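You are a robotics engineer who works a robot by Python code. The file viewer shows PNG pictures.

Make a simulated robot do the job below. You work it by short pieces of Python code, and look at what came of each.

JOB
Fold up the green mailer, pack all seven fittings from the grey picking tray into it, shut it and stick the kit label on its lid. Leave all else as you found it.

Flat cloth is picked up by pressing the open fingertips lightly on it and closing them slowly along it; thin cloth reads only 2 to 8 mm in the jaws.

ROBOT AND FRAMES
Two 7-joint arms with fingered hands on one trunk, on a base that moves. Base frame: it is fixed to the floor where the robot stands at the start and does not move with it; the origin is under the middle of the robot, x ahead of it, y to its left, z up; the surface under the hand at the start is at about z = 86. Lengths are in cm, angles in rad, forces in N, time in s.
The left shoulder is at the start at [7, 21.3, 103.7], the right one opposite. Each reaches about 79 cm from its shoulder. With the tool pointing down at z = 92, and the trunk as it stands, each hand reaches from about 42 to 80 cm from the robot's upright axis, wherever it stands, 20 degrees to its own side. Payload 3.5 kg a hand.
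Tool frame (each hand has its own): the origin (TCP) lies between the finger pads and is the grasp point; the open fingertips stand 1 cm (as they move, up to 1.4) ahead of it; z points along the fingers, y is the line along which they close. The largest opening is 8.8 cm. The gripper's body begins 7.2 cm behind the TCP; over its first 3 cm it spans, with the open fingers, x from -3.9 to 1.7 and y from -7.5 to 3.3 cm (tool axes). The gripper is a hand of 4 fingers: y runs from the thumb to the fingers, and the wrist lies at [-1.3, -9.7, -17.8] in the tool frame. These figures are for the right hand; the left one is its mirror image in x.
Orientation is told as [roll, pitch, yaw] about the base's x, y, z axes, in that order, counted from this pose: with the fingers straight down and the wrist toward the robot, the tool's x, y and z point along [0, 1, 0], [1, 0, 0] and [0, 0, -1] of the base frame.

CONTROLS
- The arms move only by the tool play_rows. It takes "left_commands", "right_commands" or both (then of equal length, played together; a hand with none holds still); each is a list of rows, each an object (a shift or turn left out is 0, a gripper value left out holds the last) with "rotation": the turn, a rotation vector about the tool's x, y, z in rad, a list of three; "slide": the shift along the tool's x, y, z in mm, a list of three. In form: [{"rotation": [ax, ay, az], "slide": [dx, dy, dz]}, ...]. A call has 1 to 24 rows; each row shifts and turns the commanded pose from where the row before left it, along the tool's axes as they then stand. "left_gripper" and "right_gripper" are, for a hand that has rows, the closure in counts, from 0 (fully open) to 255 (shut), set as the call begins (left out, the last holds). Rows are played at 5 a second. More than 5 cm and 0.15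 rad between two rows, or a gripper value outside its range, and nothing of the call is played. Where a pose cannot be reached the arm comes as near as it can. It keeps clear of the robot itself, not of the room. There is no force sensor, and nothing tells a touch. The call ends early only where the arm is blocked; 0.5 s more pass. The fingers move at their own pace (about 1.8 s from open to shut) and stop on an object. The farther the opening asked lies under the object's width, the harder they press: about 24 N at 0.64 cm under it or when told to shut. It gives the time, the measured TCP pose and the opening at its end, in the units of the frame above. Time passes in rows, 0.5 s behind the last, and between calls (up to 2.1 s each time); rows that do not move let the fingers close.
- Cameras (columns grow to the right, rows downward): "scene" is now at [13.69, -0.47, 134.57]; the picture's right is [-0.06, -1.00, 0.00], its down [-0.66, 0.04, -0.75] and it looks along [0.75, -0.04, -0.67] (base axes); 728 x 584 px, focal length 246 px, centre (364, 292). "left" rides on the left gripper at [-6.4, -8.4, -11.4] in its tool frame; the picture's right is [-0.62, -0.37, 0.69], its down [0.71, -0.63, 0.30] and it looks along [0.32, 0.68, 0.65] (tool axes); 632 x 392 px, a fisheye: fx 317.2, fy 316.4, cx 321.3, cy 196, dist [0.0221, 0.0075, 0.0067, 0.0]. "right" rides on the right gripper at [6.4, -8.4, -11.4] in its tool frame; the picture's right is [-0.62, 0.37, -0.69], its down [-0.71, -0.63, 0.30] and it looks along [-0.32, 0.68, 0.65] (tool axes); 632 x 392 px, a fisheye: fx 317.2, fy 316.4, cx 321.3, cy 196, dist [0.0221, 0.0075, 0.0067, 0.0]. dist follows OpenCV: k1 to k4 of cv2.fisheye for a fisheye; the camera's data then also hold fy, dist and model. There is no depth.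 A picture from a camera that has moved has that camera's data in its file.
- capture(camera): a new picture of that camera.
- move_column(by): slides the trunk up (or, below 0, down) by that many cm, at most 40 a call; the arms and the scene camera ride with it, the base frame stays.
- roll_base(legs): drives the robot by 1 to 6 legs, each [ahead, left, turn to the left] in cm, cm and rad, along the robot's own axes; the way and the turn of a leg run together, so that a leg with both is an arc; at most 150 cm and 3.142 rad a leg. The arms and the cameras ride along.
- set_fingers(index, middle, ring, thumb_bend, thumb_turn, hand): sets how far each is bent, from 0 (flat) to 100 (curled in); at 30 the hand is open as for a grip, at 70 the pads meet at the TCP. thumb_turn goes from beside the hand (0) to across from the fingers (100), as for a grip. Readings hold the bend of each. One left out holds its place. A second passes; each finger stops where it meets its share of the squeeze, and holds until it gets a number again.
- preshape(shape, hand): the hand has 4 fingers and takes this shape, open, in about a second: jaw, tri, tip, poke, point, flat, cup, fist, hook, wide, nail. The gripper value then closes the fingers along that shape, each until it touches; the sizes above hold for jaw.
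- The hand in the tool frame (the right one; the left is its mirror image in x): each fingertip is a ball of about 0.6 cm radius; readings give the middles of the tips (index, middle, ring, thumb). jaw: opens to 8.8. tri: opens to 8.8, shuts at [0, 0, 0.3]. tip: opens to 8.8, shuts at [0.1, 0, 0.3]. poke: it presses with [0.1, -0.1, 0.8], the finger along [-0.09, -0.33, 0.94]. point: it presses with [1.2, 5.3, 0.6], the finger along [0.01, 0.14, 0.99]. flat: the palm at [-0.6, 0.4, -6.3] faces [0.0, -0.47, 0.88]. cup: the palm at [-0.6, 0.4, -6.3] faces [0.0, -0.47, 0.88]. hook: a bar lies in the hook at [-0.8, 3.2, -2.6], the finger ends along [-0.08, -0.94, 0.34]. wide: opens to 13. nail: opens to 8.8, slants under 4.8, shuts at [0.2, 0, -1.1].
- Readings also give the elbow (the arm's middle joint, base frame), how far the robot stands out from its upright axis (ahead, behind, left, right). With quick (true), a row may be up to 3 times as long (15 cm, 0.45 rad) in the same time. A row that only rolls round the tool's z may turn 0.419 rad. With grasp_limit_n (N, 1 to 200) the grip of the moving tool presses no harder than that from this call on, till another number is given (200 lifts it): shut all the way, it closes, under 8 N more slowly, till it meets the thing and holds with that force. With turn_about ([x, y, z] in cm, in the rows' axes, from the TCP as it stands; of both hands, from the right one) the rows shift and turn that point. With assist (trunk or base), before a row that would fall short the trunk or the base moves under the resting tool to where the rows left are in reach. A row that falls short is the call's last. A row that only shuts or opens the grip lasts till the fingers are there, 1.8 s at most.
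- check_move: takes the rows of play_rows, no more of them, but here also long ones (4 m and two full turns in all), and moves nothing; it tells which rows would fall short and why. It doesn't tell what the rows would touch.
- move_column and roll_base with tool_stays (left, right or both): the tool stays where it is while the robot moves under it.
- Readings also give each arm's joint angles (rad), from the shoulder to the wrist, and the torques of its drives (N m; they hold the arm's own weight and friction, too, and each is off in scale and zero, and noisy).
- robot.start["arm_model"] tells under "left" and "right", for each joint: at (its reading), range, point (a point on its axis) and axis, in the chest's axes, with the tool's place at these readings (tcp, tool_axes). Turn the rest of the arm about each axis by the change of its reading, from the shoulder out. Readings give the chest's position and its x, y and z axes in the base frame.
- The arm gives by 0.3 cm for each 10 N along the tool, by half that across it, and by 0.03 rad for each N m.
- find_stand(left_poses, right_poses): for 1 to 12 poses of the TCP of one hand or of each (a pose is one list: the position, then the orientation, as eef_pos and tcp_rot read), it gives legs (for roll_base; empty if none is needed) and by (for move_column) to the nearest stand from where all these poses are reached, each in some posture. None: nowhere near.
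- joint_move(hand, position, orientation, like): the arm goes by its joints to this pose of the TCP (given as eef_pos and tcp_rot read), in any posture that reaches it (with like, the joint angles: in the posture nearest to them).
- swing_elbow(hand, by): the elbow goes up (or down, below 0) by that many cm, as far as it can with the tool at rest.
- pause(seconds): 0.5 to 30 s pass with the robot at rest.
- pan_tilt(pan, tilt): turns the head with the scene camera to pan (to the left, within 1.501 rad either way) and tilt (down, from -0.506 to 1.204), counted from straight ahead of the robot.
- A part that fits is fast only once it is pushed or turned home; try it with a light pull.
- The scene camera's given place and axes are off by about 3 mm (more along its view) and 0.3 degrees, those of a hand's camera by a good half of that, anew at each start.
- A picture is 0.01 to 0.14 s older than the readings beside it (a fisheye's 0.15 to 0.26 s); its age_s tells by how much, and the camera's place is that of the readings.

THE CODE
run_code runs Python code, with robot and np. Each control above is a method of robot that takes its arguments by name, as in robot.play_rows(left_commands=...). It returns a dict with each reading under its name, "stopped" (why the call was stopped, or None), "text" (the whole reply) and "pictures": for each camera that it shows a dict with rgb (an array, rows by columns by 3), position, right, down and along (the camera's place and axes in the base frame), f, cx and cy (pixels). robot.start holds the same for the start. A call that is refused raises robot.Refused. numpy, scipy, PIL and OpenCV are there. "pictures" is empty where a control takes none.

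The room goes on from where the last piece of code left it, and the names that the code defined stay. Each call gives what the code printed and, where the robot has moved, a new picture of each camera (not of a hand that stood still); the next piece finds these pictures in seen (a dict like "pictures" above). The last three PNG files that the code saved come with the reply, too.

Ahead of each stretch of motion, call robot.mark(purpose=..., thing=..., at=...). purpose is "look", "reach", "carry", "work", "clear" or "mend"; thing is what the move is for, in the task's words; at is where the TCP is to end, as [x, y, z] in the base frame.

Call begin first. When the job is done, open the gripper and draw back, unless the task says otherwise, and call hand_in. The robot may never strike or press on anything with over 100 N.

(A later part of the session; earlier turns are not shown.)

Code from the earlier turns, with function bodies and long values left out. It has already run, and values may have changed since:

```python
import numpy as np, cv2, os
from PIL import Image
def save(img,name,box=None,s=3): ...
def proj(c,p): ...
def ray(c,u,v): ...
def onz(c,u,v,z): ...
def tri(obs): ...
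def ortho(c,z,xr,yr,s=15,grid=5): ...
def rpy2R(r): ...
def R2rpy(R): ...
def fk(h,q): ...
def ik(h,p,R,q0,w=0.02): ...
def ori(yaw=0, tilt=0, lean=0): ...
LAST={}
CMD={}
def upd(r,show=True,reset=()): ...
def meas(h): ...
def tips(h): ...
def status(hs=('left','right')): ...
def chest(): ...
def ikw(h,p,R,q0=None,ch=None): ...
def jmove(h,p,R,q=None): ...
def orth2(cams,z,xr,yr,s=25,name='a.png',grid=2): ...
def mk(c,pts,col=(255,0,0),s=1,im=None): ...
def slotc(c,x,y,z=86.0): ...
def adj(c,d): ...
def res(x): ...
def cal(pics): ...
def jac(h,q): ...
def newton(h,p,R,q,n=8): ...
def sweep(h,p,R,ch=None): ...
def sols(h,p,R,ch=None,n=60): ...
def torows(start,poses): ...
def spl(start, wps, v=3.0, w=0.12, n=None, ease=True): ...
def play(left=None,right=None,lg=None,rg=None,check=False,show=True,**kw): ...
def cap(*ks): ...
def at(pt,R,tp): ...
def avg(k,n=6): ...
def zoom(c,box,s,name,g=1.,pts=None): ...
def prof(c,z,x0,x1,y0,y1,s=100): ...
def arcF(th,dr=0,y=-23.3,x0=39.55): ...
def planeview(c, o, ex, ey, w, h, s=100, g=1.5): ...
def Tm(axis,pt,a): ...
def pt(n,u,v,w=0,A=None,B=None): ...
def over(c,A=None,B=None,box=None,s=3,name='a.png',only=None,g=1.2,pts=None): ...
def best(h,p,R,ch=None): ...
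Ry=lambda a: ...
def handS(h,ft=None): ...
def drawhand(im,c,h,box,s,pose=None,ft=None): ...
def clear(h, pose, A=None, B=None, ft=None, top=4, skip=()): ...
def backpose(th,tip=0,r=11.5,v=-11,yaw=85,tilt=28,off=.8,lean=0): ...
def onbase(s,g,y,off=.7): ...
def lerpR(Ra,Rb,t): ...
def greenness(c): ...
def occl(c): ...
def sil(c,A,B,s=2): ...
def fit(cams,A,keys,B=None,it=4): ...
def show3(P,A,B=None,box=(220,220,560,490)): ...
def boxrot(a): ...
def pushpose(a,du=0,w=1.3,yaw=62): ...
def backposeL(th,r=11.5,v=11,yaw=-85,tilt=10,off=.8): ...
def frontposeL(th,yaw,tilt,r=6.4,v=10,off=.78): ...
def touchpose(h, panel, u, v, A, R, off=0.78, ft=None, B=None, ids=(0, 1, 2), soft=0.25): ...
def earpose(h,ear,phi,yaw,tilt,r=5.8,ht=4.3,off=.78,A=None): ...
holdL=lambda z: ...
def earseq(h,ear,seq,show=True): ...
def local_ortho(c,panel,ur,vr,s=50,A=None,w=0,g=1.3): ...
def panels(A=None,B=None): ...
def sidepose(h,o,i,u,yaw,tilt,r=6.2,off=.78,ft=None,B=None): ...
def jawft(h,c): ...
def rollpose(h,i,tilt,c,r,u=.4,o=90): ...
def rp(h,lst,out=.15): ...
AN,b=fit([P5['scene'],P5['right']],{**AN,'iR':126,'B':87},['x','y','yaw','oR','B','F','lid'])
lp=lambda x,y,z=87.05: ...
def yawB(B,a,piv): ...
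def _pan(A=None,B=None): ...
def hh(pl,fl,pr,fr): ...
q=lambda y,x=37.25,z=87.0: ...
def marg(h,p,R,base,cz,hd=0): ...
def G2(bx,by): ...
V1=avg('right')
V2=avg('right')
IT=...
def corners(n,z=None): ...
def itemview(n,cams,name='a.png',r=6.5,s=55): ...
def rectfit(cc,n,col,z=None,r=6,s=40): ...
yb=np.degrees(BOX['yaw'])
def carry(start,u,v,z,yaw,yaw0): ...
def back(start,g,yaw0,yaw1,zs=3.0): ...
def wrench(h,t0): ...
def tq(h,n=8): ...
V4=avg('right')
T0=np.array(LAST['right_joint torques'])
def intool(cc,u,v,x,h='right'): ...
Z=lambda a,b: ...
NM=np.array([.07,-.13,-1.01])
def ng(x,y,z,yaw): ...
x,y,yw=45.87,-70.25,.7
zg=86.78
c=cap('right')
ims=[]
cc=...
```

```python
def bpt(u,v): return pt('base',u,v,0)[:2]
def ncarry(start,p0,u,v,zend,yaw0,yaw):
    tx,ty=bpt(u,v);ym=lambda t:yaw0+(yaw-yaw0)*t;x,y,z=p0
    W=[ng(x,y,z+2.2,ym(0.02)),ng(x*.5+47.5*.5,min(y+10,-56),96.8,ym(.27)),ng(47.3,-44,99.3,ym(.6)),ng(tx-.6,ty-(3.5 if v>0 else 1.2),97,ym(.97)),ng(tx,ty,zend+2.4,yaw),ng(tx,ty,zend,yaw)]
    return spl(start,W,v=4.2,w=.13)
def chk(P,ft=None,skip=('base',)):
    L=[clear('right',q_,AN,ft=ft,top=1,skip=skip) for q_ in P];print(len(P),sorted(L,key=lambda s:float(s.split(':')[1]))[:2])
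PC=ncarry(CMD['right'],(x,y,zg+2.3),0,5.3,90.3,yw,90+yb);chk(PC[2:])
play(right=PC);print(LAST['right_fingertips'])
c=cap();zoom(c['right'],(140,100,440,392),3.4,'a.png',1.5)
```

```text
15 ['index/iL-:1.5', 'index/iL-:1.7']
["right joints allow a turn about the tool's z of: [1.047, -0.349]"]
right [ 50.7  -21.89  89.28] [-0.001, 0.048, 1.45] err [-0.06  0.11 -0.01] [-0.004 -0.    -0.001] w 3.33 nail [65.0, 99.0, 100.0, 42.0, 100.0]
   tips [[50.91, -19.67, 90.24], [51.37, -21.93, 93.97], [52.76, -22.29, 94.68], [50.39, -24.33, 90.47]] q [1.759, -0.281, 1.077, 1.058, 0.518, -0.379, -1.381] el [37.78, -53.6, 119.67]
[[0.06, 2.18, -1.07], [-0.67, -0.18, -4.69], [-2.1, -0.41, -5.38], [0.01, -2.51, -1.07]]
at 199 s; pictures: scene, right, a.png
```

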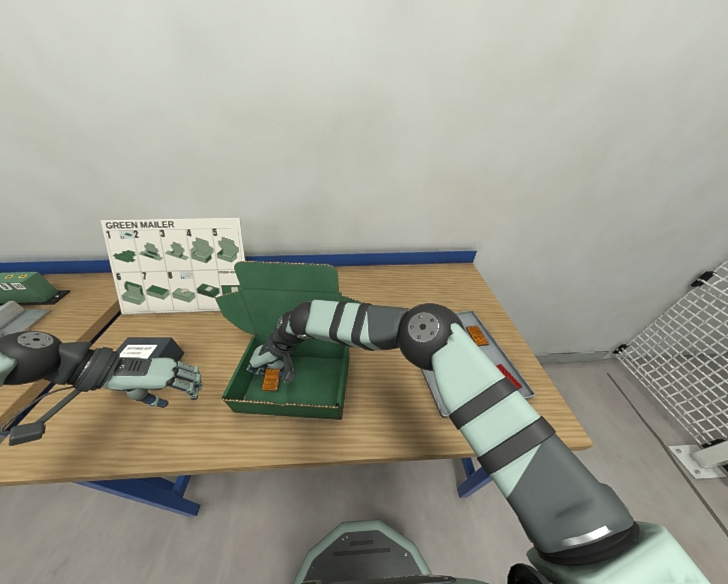

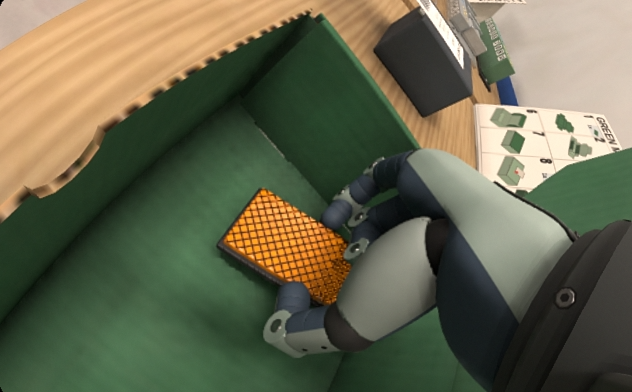

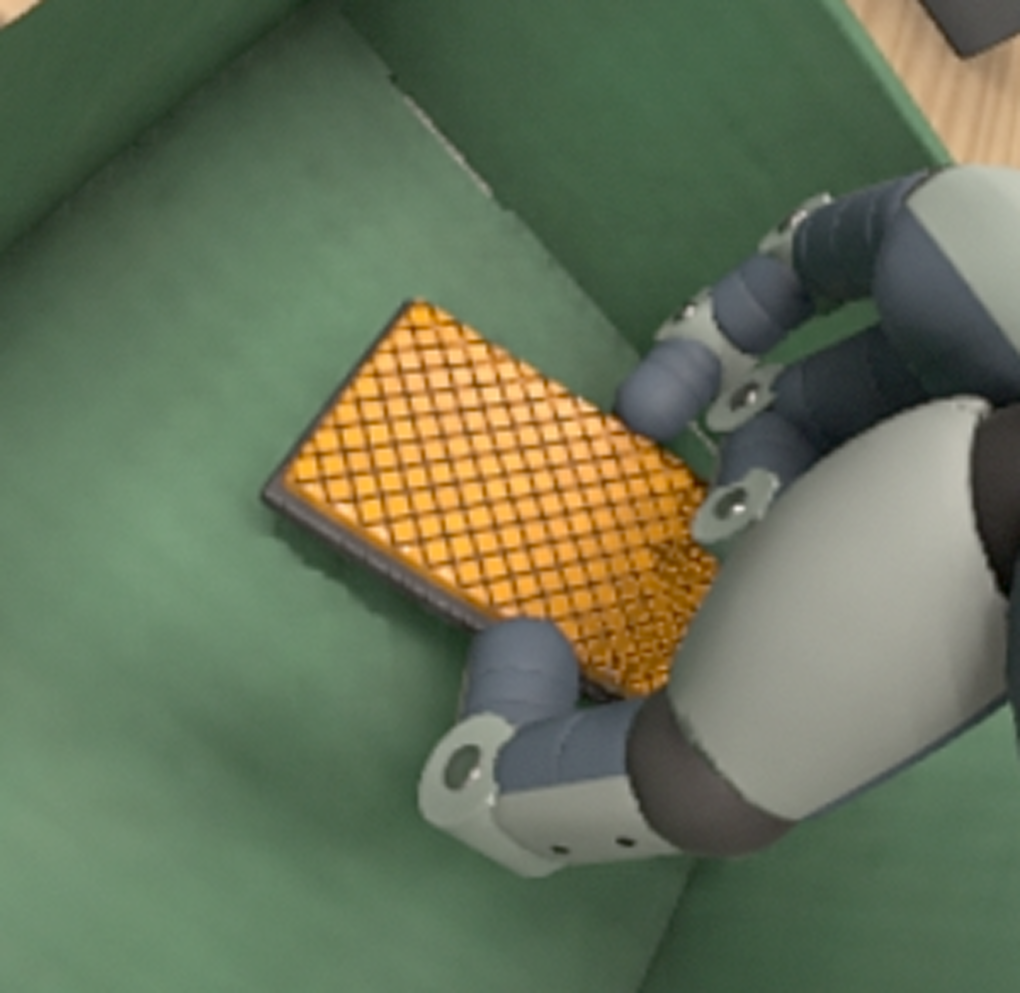

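```python
tx,ty=bpt(0,5.3);yw=90+yb
play(right=[ng(tx,ty,z,yw) for z in (89.0,87.9,87.3,87.08)],show=False)
robot.mark(purpose='clear',thing='orange reflector',at=[tx,ty,89.])
play(right=[ng(tx,ty,z,yw) for z in (87.1,87.3,87.8)],rg=100);print(LAST['right_fingertips'],LAST['right_grip_width'])
c=cap();zoom(c['right'],(140,100,440,392),3.4,'a.png',1.5)
```

```text
["right joints allow a turn about the tool's z of: [1.047, -0.349]"]
["right joints allow a turn about the tool's z of: [1.047, -0.349]"]
right [ 50.74 -21.9   86.7 ] [-0.001, 0.048, 1.45] err [-0.02  0.1  -0.09] [-0.004 -0.    -0.001] w 5.52 nail [45.0, 93.0, 95.0, 38.0, 100.0]
   tips [[51.16, -18.19, 87.13], [51.44, -22.09, 90.78], [52.77, -22.61, 91.36], [50.31, -25.09, 87.68]] q [1.705, -0.293, 1.035, 1.031, 0.48, -0.36, -1.395] el [37.41, -53.33, 117.95]
[[0.03, 3.71, -0.61], [-0.72, -0.3, -4.07], [-2.11, -0.68, -4.63], [0.04, -3.26, -0.82]] 5.52
at 202 s; pictures: scene, right, a.png
```

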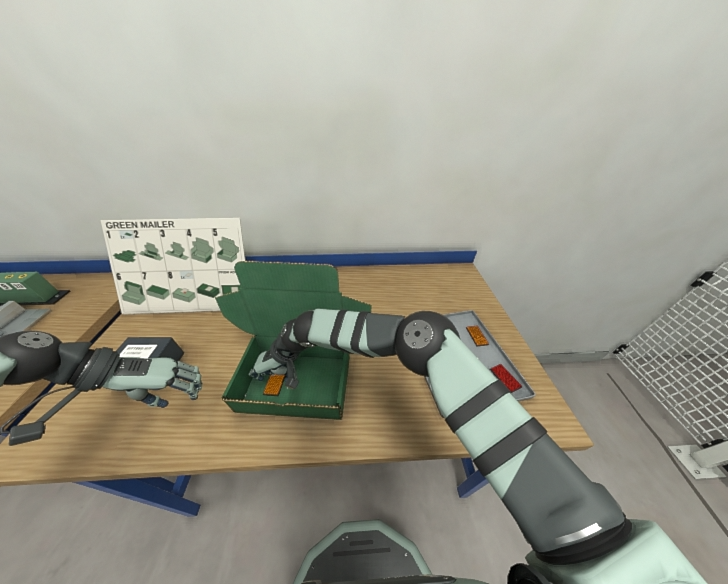

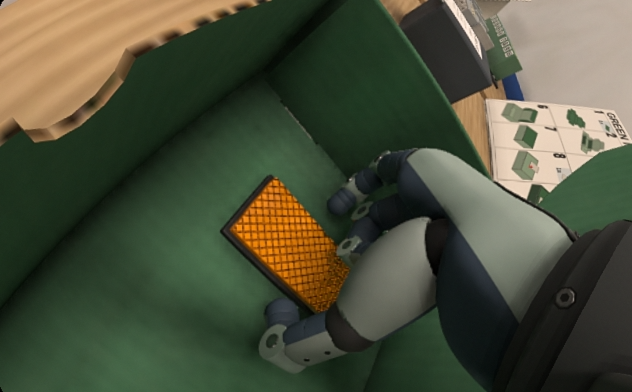

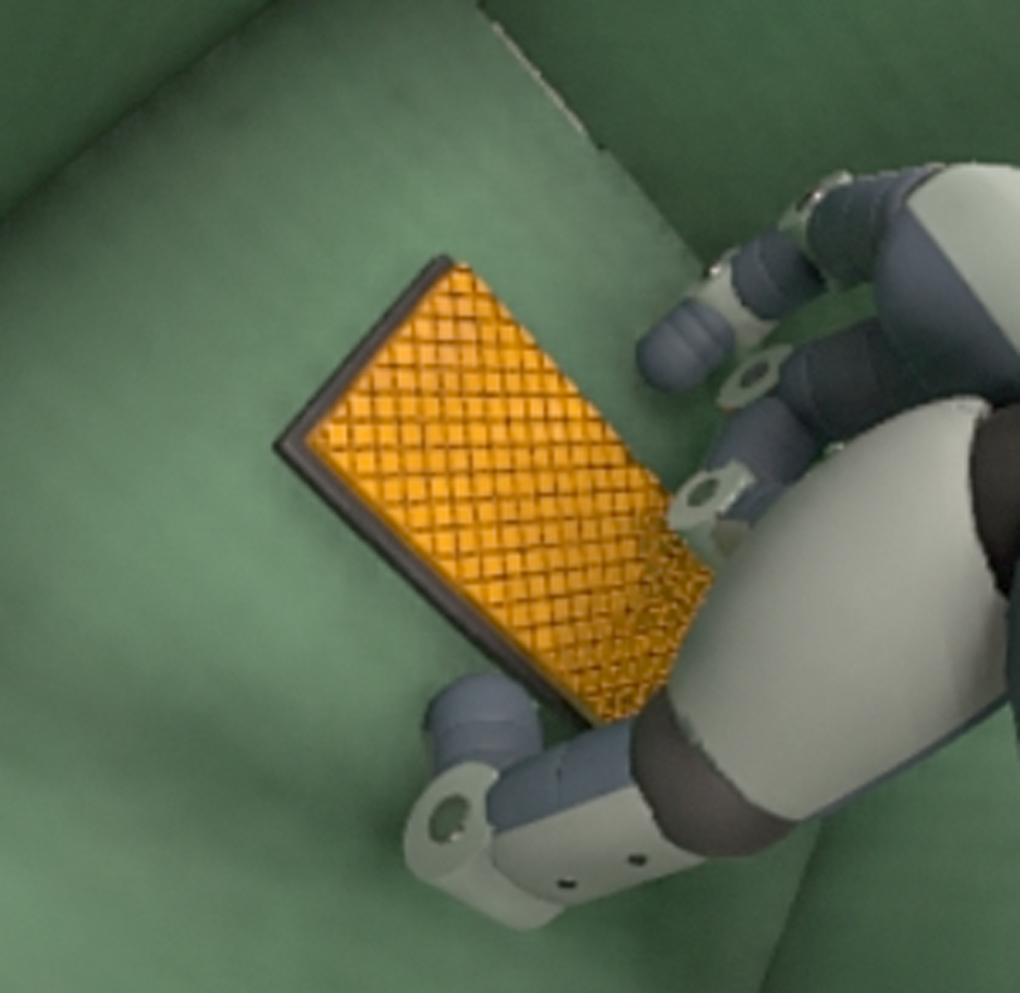

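```python
base=LAST['robot x, y, heading'][:2];cz=LAST['chest position'][2];base=LAST['chest position'][:2]
for nm,p,yw_ in (('r2',[47.8,-81,87],108.5),('pl',[65.2,-70.9,86],118.6),('o2',[62.4,-79,87],93),('r1',[55,-65.3,87],120.6),('key',[64.5,-63.6,86],93),('A',[50.7,-22,87],83),('B',[49.7,-30.3,86],83)):
    print(nm,[(l,marg('right',p,ori(yw_,0,l),base,cz)) for l in (-12,0,12)])
print((ori(90,0,12)@[-1.3,-9.7,-17.8]).round(1))
def nback(start,goal,yaw0,yaw1):
    p=start[0]+start[1]@NM;ym=lambda t:yaw0+(yaw1-yaw0)*t;v=(np.linalg.inv(panels(AN)['base'][0])@np.r_[p,1])[1];g=goal[0]
    W=[ng(p[0],p[1],max(p[2]+2.5,91),yaw0),ng(p[0]-.6,p[1]-(3.5 if v>0 else 1.5),96.5,ym(.03)),ng(47.5,-44,98.3,ym(.35)),ng(g[0]*.6+47.5*.4,min(g[1]+9,-55),95.8,ym(.78)),goal]
    return spl(start,W,v=4.6,w=.145)
a=np.radians(108.5);e=np.array([np.cos(a),np.sin(a)]);cx=np.array(IT['r2']['c'])+e*1.0
PB=nback(CMD['right'],(np.r_[cx,90.2],ori(108.5)),90+yb,108.5);chk(PB)
robot.mark(purpose='reach',thing='red reflector',at=[*map(float,cx),87.])
play(right=PB,rg=62);print(LAST['right_fingertips']);T0=np.array(LAST['right_joint torques'])
V=avg('right');print(rectfit(V,'r2','r',86.97));itemview('r2',[V]);zoom(V,(140,100,440,392),3.4,'b.png',1.5)
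```

```text
r2 [(-12, '0.60'), (0, '0.66'), (12, '0.61')]
pl [(-12, 'X1'), (0, 'X2'), (12, 'X4')]
o2 [(-12, '0.57'), (0, 'X1'), (12, 'X2')]
r1 [(-12, '0.68'), (0, '0.73'), (12, '0.52')]
key [(-12, '0.79'), (0, '0.51'), (12, 'X1')]
A [(-12, '0.24'), (0, '0.18'), (12, '0.10')]
B [(-12, '0.50'), (0, '0.48'), (12, '0.43')]
[ 5.  -9.7 17.1]
18 ['index/iL-:1.2', 'index/iL-:2.5']
["right joints allow a turn about the tool's z of: [6.283, -1.745]"]
right [ 48.13 -81.65  90.21] [-0.001, 0.002, 1.893] err [ 0.15 -0.05  0.01] [-0.002 -0.002 -0.001] w 6.63 nail [41.0, 93.0, 95.0, 38.0, 100.0]
   tips [[46.89, -77.93, 90.22], [48.9, -81.7, 94.28], [50.34, -81.62, 94.84], [49.49, -85.51, 90.37]] q [2.155, 0.794, 0.234, 1.29, 0.487, -1.232, -2.745] el [29.44, -84.73, 125.14]
[[0.0, 3.92, -0.02], [-0.72, -0.3, -4.07], [-2.11, -0.68, -4.63], [-0.07, -4.09, -0.15]]
[ 48.45 -82.58   7.     3.62  20.03]
at 207 s; pictures: scene, right, a.png, b.png
```

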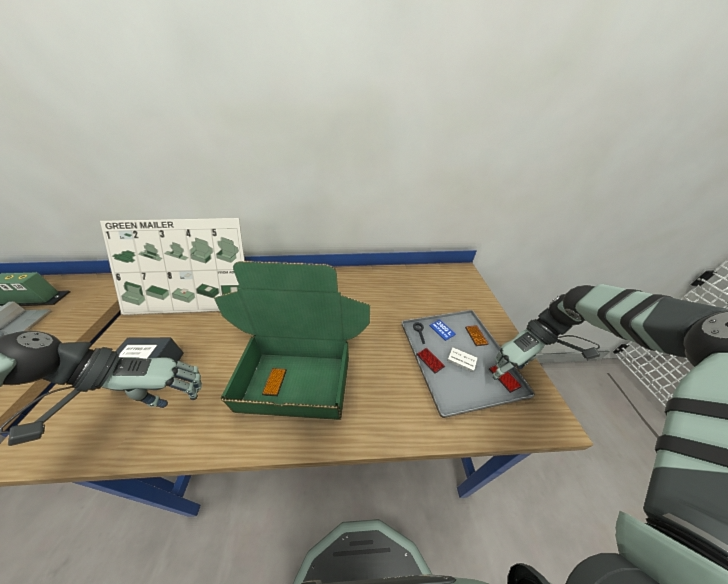

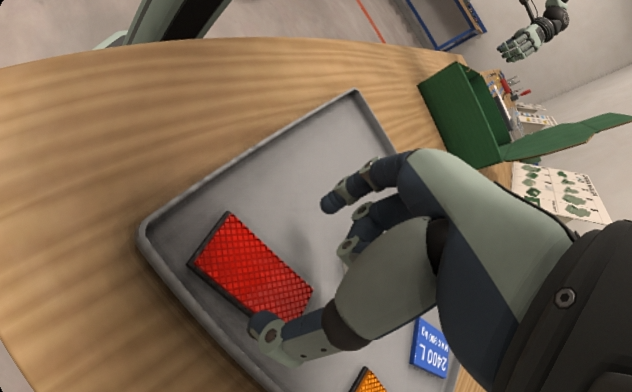

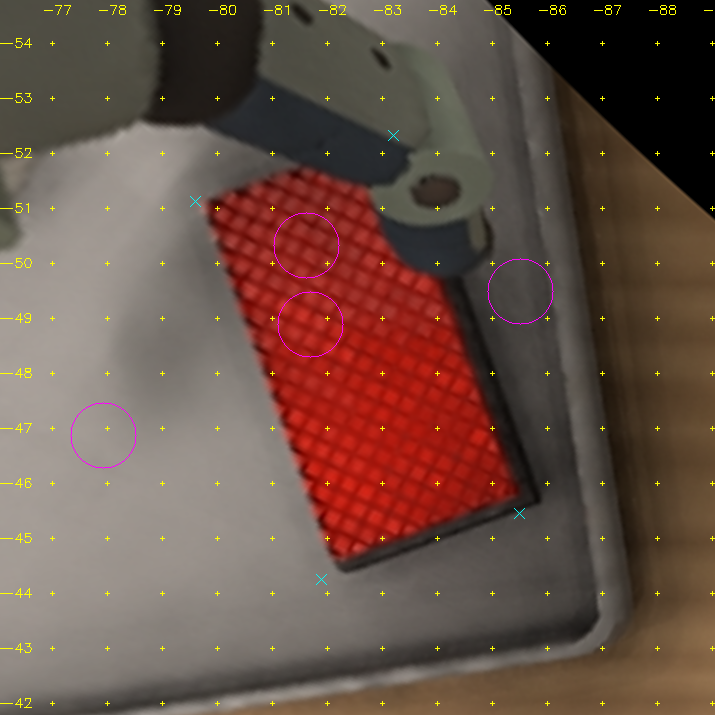

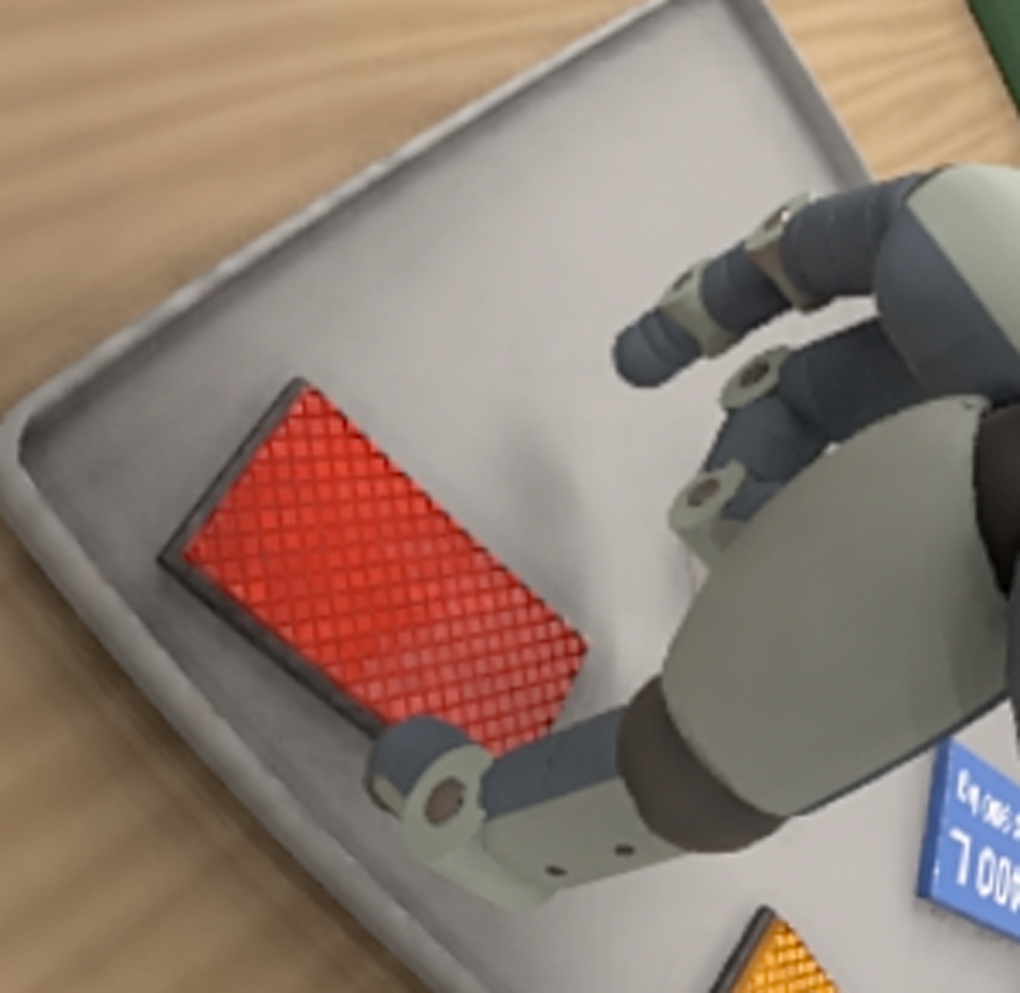

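```python
def err(h='right'): return meas(h)[0]-CMD[h][0]
cx=np.array([48.52,-82.5])-err()[:2];yw=110.2;a=np.radians(yw);e=np.array([np.cos(a),np.sin(a)])
c0_=cx+e*1.62
P_=lambda z,tl=0,d=0:(np.r_[c0_+e*d,z],ori(yw,tl))
play(right=[P_(89.6,.5,-.3),P_(88.6,1),P_(87.6,1),P_(87.1,1)],rg=35,grasp_limit_n=15);print(LAST['right_fingertips'],wrench('right',T0).round(1))
c=cap('right');a1=zoom(c['right'],(140,140,400,392),2.8,None,1.5)
Image.fromarray(a1).save('a.png')
```

```text
["right joints allow a turn about the tool's z of: [6.283, -1.745]"]
right [ 47.91 -80.83  87.22] [-0.001, -0.011, 1.924] err [0.1  0.1  0.12] [-0.006 -0.003  0.001] w 7.5 nail [36.0, 93.0, 95.0, 35.0, 98.0]
   tips [[46.37, -76.68, 86.95], [48.7, -80.91, 91.29], [50.14, -80.79, 91.84], [49.49, -85.08, 86.85]] q [2.059, 0.789, 0.265, 1.272, 0.429, -1.208, -2.745] el [30.62, -84.86, 123.43]
[[0.01, 4.42, 0.32], [-0.72, -0.3, -4.07], [-2.11, -0.68, -4.63], [-0.01, -4.54, 0.32]] [0.8 1.2 0.5]
at 208 s; pictures: scene, right, a.png
```

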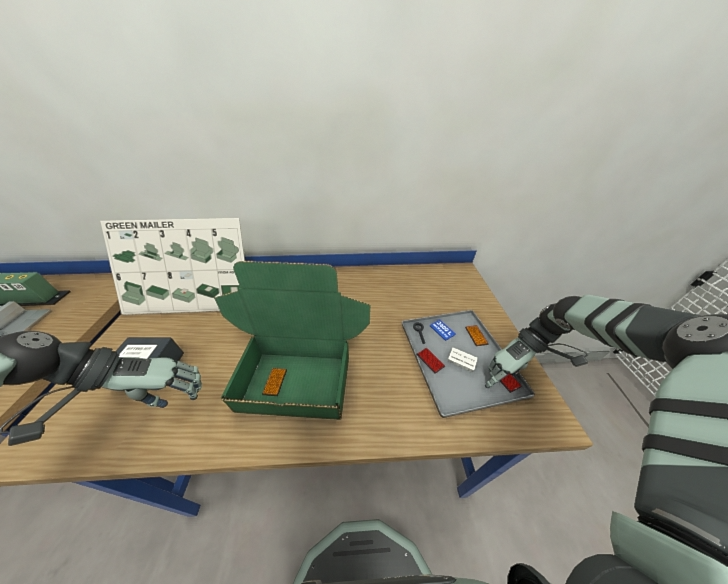

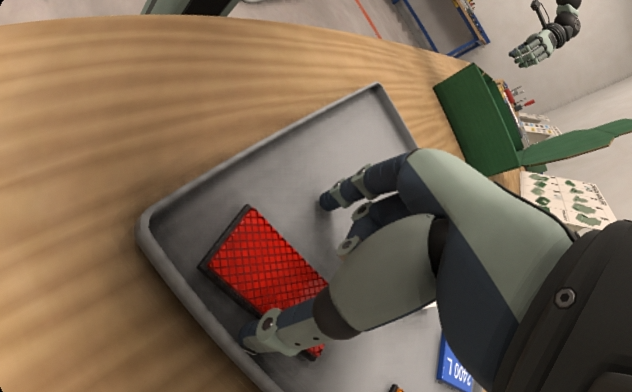

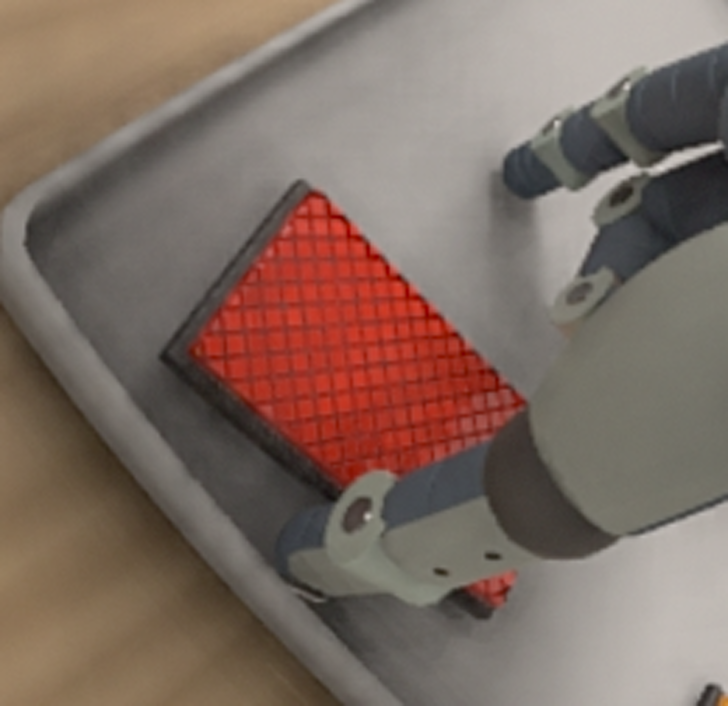

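```python
play(right=[P_(86.75,1),P_(86.3,.7),P_(85.95,.3),P_(85.8,0)],rg=116);print(LAST['right_fingertips'],wrench('right',T0).round(1))
c=cap('right');IT['r2']['c']=tuple(cx+e*1.3);IT['r2']['a']=20;print(rectfit(c['right'],'r2','r',86.9));itemview('r2',[c['right']]);zoom(c['right'],(140,140,400,392),3,'b.png',1.5)
```

```text
["right joints allow a turn about the tool's z of: [6.283, -1.745]"]
right [ 47.85 -80.86  86.1 ] [0.003, 0.002, 1.926] err [0.04 0.07 0.3 ] [-0.003  0.002  0.003] w 4.73 nail [55.0, 93.0, 95.0, 38.0, 100.0]
   tips [[46.79, -78.19, 87.19], [48.59, -80.84, 90.01], [50.07, -80.69, 90.62], [48.96, -83.69, 87.22]] q [2.028, 0.787, 0.272, 1.271, 0.414, -1.178, -2.74] el [30.38, -84.42, 123.16]
[[0.07, 2.87, -1.1], [-0.69, -0.25, -3.91], [-2.13, -0.62, -4.53], [-0.05, -3.04, -1.11]] [0.8 1.3 1.4]
[ 47.41 -81.48   5.77   3.74  19.29]
at 210 s; pictures: scene, right, a.png, b.png
```

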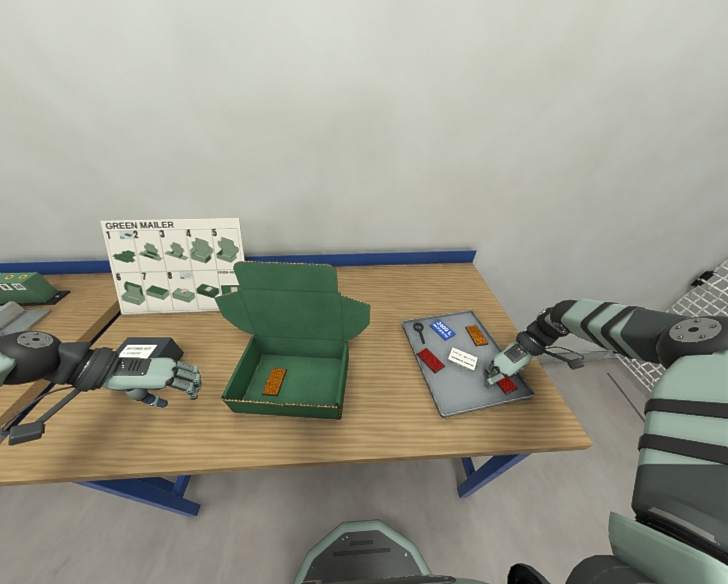

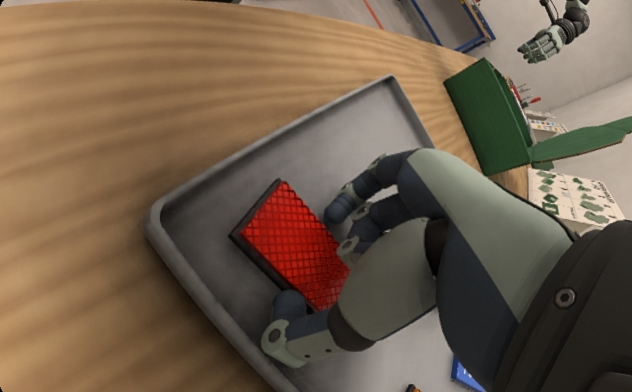

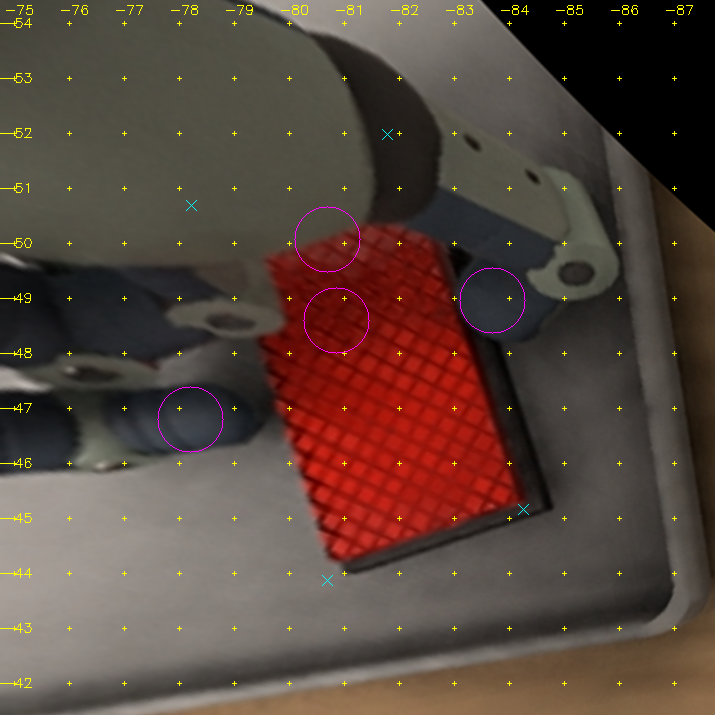

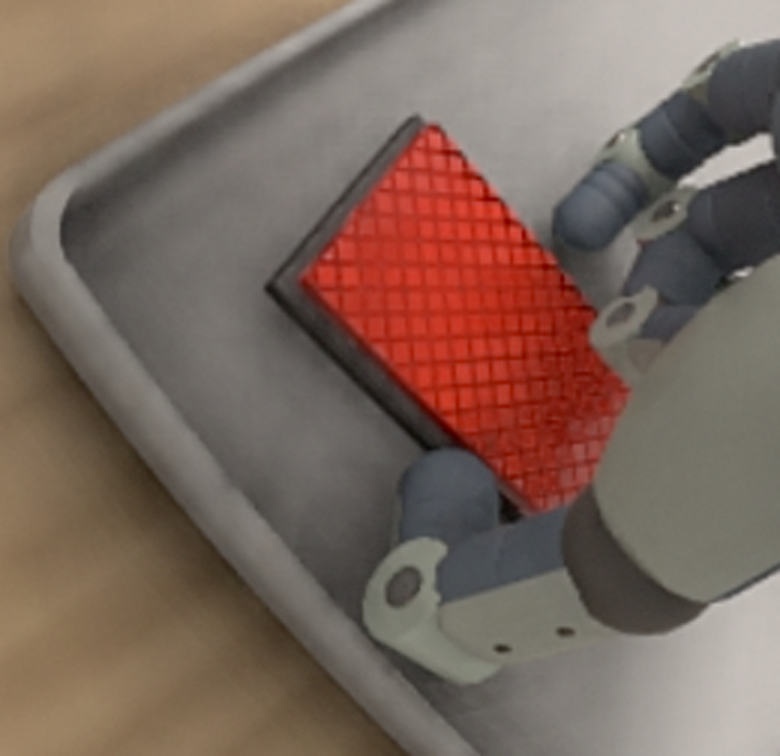

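```python
def shutlift(Pf,z,n=4):
    play(right=[Pf(z)]*n,rg=255,grasp_limit_n=5,show=False);print('shut',LAST['right_grip_width'],wrench('right',T0).round(1),tips('right')[[0,3],2].round(2))
    play(right=[Pf(z+d) for d in (.7,1.5,2.3)],show=False);cc=cap('right')['right'];cc=cap('right')['right'];print('lift',LAST['right_grip_width'],LAST['right_fingertips']);return cc
robot.mark(purpose='carry',thing='red reflector',at=[*map(float,bpt(0,-3)),86.])
cc=shutlift(lambda z:P_(z,0),85.55);zoom(cc,(140,140,400,392),3,'b.png',1.5)
```

```text
["right joints allow a turn about the tool's z of: [6.283, -1.745]"]
shut 3.68 [2.8 2.  3.1] [86.93 87.02]
["right joints allow a turn about the tool's z of: [6.283, -1.571]"]
lift 3.35 [[0.07, 2.32, -0.99], [-0.72, -0.27, -4.8], [-2.09, -0.45, -5.42], [0.16, -2.49, -1.1]]
at 212 s; pictures: scene, right, b.png
```

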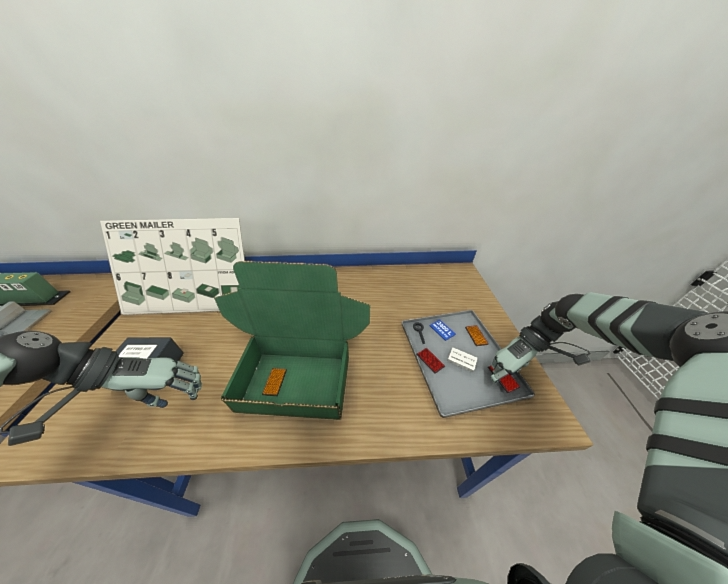

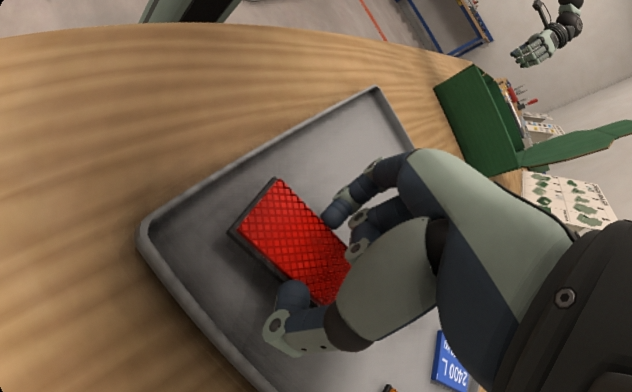

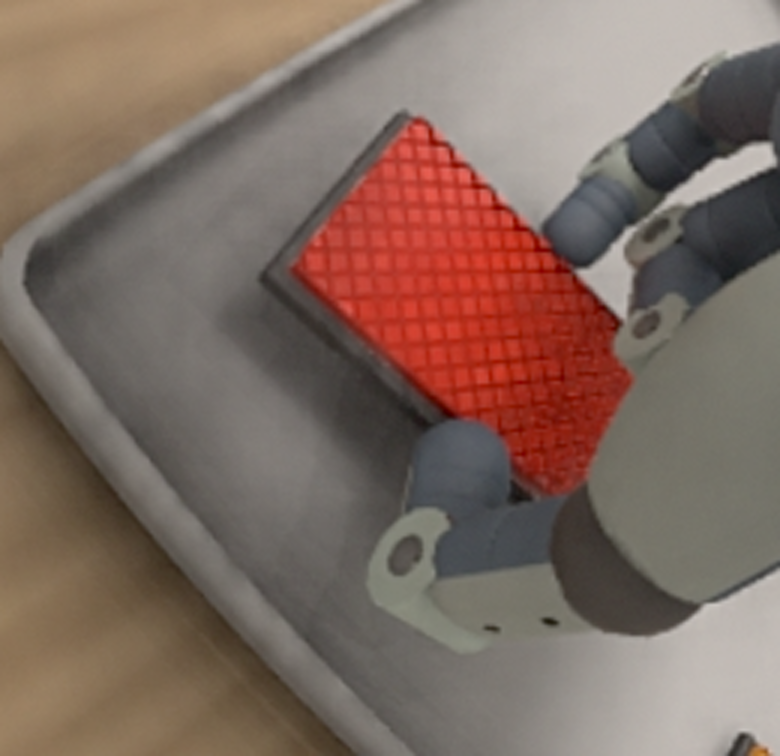

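```python
NM=np.array([.07,-.1,-1.06])
def ng(x,y,z,yaw,lean=0): return at([x,y,z],ori(yaw,0,lean),NM)
def place(u,v,z,yaw0,lean=0,rel=116,z_rel=(.03,.2,.7)):
    st=CMD['right'];x,y,z0=st[0]+st[1]@NM;yaw=90+yb;tx,ty=bpt(u,v);ym=lambda t:yaw0+(yaw-yaw0)*t
    W=[ng(x,y,z0+2.2,ym(0.02),lean),ng(x*.5+47.5*.5,min(y+10,-55),96.8,ym(.27),lean),ng(47.3,-44,99.3,ym(.6),lean),ng(tx-.6,ty-(3.5 if v>0 else .8),97.3,ym(.97),lean),ng(tx,ty,z+3.6,yaw,lean),ng(tx,ty,z+1.0,yaw,lean)]
    P=spl(st,W,v=4.2,w=.13)+[ng(tx,ty,z+.25,yaw,lean),ng(tx,ty,z,yaw,lean)];chk(P[2:])
    return P,[ng(tx,ty,z+d,yaw,lean) for d in z_rel]
def doplace(P,Q,thing,rel=116):
    robot.mark(purpose='carry',thing=thing,at=[float(t) for t in P[-1][0]])
    play(right=P,show=False);w=LAST['right_grip_width'];print('at box',w)
    if w>.3:
        robot.mark(purpose='clear',thing=thing,at=[float(t) for t in Q[-1][0]])
        play(right=Q,rg=rel,grasp_limit_n=15)
    c=cap();zoom(c['right'],(100,60,440,392),3,'a.png',1.5)
for yw_,l in ((118.6,-15),(118.6,-22),(110,-10),(110,-15),(105,-8)): print(yw_,l,marg('right',*ng(65.2,-70.9,86.7,yw_,l),base,cz))
P,Q=place(0,-2.8,87.0,110.2)
doplace(P,Q,'red reflector')
```

```text
118.6 -15 X1
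118.6 -22 X0
110 -10 X1
110 -15 0.19
105 -8 X1
19 ['index_tip/table:0.3', 'index_tip/table:0.5']
["right joints allow a turn about the tool's z of: [1.571, -1.047]"]
at box 3.39
["right joints allow a turn about the tool's z of: [1.571, -1.047]"]
right [ 49.65 -30.14  86.5 ] [0.0, -0.001, 1.456] err [-0.14 -0.11 -0.14] [ 0.001 -0.     0.005] w 4.77 nail [54.0, 93.0, 95.0, 38.0, 100.0]
   tips [[49.95, -27.14, 87.67], [50.34, -30.5, 90.44], [51.7, -31.04, 91.15], [49.27, -33.23, 87.62]] q [1.819, -0.009, 0.923, 1.454, 0.279, -0.234, -1.354] el [39.23, -61.66, 121.14]
at 219 s; pictures: scene, right, a.png
```

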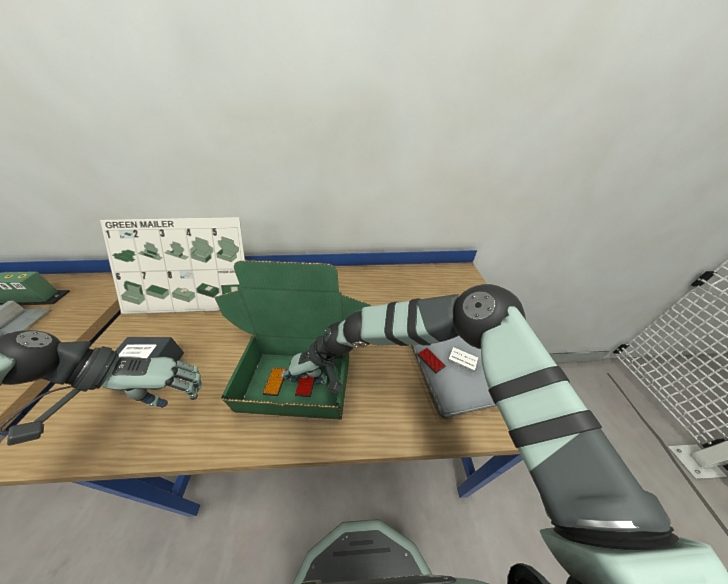

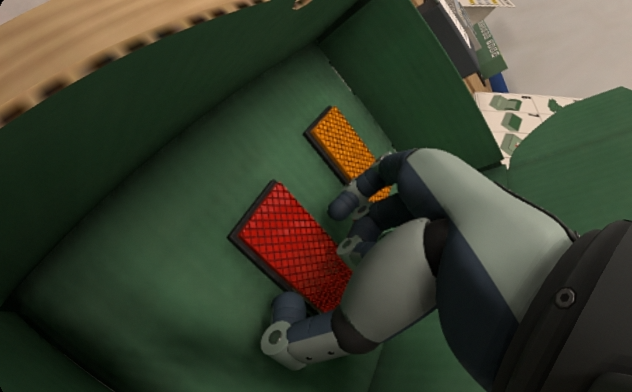

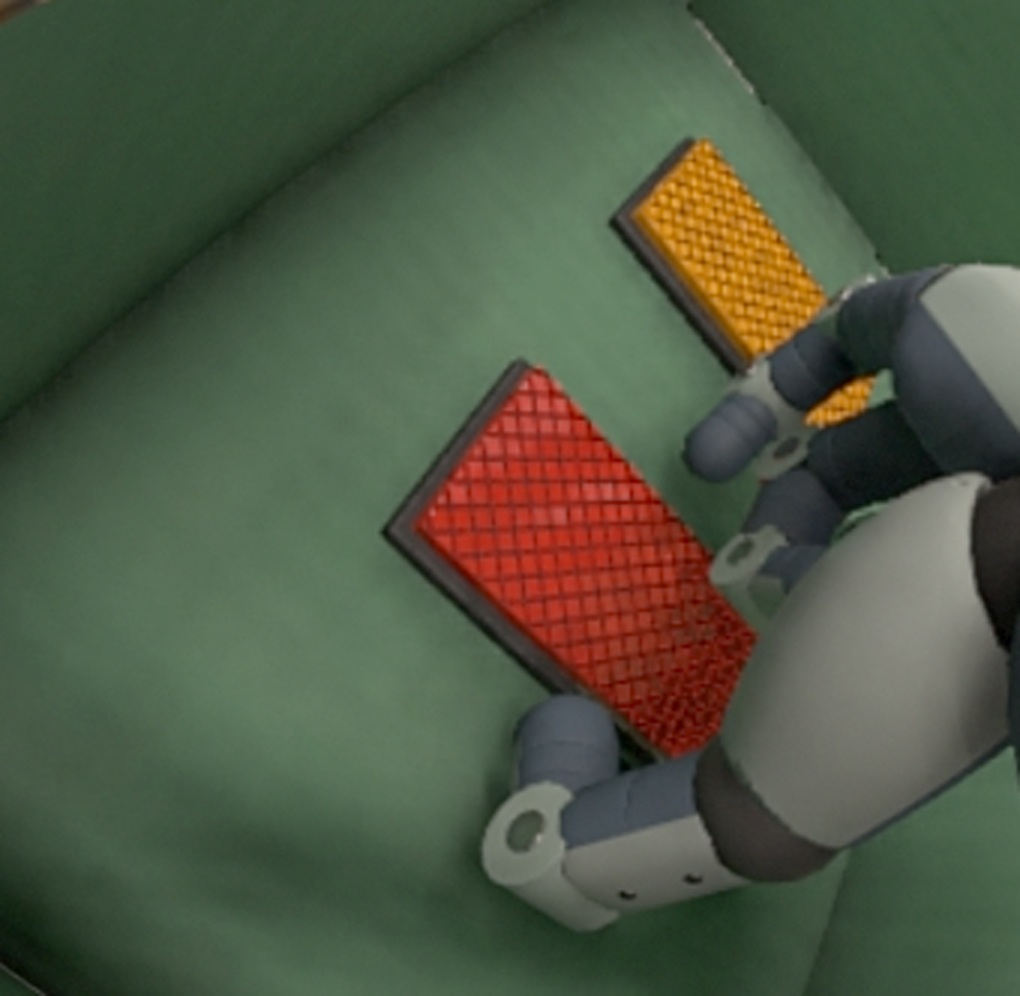

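```python
for dx,dy in ((2.5,0),(3,-1),(3.5,-1.5),(4,-2)):
    b=(base[0]+dx,base[1]+dy)
    print(dx,dy,{nm:marg('right',*ng(*p,yw_),b,cz) for nm,p,yw_ in (('pl',[65.2,-70.9,86.7],118.6),('o2',[62.4,-79,86.7],93),('A',[*bpt(0,5.3),88],83),('Aup',[*bpt(-.6,2),97],83),('B',[*bpt(0,-2.8),88],83))})
```

```text
2.5 0 {'pl': 'X1', 'o2': '0.45', 'A': '0.23', 'Aup': '0.37', 'B': '0.50'}
3 -1 {'pl': 'X1', 'o2': '0.57', 'A': '0.20', 'Aup': '0.34', 'B': '0.48'}
3.5 -1.5 {'pl': 'X0', 'o2': '0.63', 'A': '0.19', 'Aup': '0.33', 'B': '0.47'}
4 -2 {'pl': 'X0', 'o2': '0.69', 'A': '0.18', 'Aup': '0.32', 'B': '0.46'}
at 219 s; pictures: none, as the robot has not moved
```

```python
for dx,dy in ((5,-1),(5.5,-1.5),(6,-2)):
    b=(base[0]+dx,base[1]+dy)
    print(dx,dy,{nm:marg('right',*ng(*p,yw_),b,cz) for nm,p,yw_ in (('pl',[65.2,-70.9,86.7],118.6),('o2',[62.4,-79,86.7],93),('A',[*bpt(0,5.3),88],83),('Aup',[*bpt(-.6,2),97],83),('B',[*bpt(0,-2.8),88],83),('mid',[47.3,-44,99.3],95),('mid2',[47.3,-44,99.3],70),('sc',[54,-73.2,88],56.6))})
print(LAST['stands out'],tips('left').round(1))
```

```text
5 -1 {'pl': '0.37', 'o2': '0.73', 'A': '0.23', 'Aup': '0.36', 'B': '0.49', 'mid': '0.51', 'mid2': '0.35', 'sc': '0.69'}
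5.5 -1.5 {'pl': '0.47', 'o2': '0.79', 'A': '0.21', 'Aup': '0.34', 'B': '0.48', 'mid': '0.50', 'mid2': '0.34', 'sc': '0.66'}
6 -2 {'pl': '0.52', 'o2': '0.81', 'A': '0.20', 'Aup': '0.33', 'B': '0.47', 'mid': '0.49', 'mid2': '0.33', 'sc': '0.63'}
[51.2, 26.5, 51.1, 27.6] [[ 40.2 -12.3 100.9]
 [ 41.5 -11.8 100.8]
 [ 42.8 -11.5 101.2]
 [ 39.3  -7.  100.5]]
at 219 s; pictures: none, as the robot has not moved
```

```python
PB=nback(CMD['right'],ng(59.7,-69.9,91.0,118.6),90+yb,118.6);chk(PB)
robot.mark(purpose='reach',thing='blue type plate',at=[65.2,-70.9,86.])
play(right=PB,rg=104,show=False)
upd(robot.roll_base(legs=[[5.5,-1,0]]),reset=('left','right'));print(LAST['right_fingertips'],LAST['robot x, y, heading']);T0=np.array(LAST['right_joint torques'])
V=avg('right');IT['pl']['h']=.4;print(rectfit(V,'pl','b',86.72));itemview('pl',[V]);zoom(V,(140,100,440,392),3.4,'b.png',1.5)
```

```text
14 ['thumb_tip/iR-:2.8', 'index_tip/oR-:3.3']
["right joints allow a turn about the tool's z of: [3.84, -0.349]"]
left [ 45.36 -10.6  100.91] [-0.002, -0.087, -1.308] err [0. 0. 0.] [0. 0. 0.] w 3.91 jaw [52.0, 52.0, 53.0, 51.0, 100.0]
   tips [[45.55, -13.3, 100.79], [46.92, -12.78, 100.7], [48.2, -12.54, 101.16], [44.64, -8.04, 100.47]] q [2.976, 0.674, -0.548, 2.009, -0.333, -0.883, -1.742] el [21.45, -3.21, 136.89]
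right [ 65.27 -70.77  90.03] [0.002, -0.002, 2.074] err [0. 0. 0.] [0. 0. 0.] w 5.12 nail [52.0, 93.0, 95.0, 38.0, 100.0]
   tips [[63.66, -67.93, 90.79], [66.05, -70.66, 93.97], [67.47, -70.31, 94.67], [66.79, -73.59, 90.93]] q [1.773, 0.394, 0.419, 0.719, 0.077, -1.508, -2.335] el [43.19, -75.62, 118.76]
[[0.04, 3.26, -0.75], [-0.73, -0.27, -3.94], [-2.14, -0.65, -4.65], [0.03, -3.2, -0.91]] [8.19, -43.93, -0.003]
[ 65.22 -70.7    7.14   4.67  29.18]
at 224 s; pictures: scene, right, left, a.png, b.png
```

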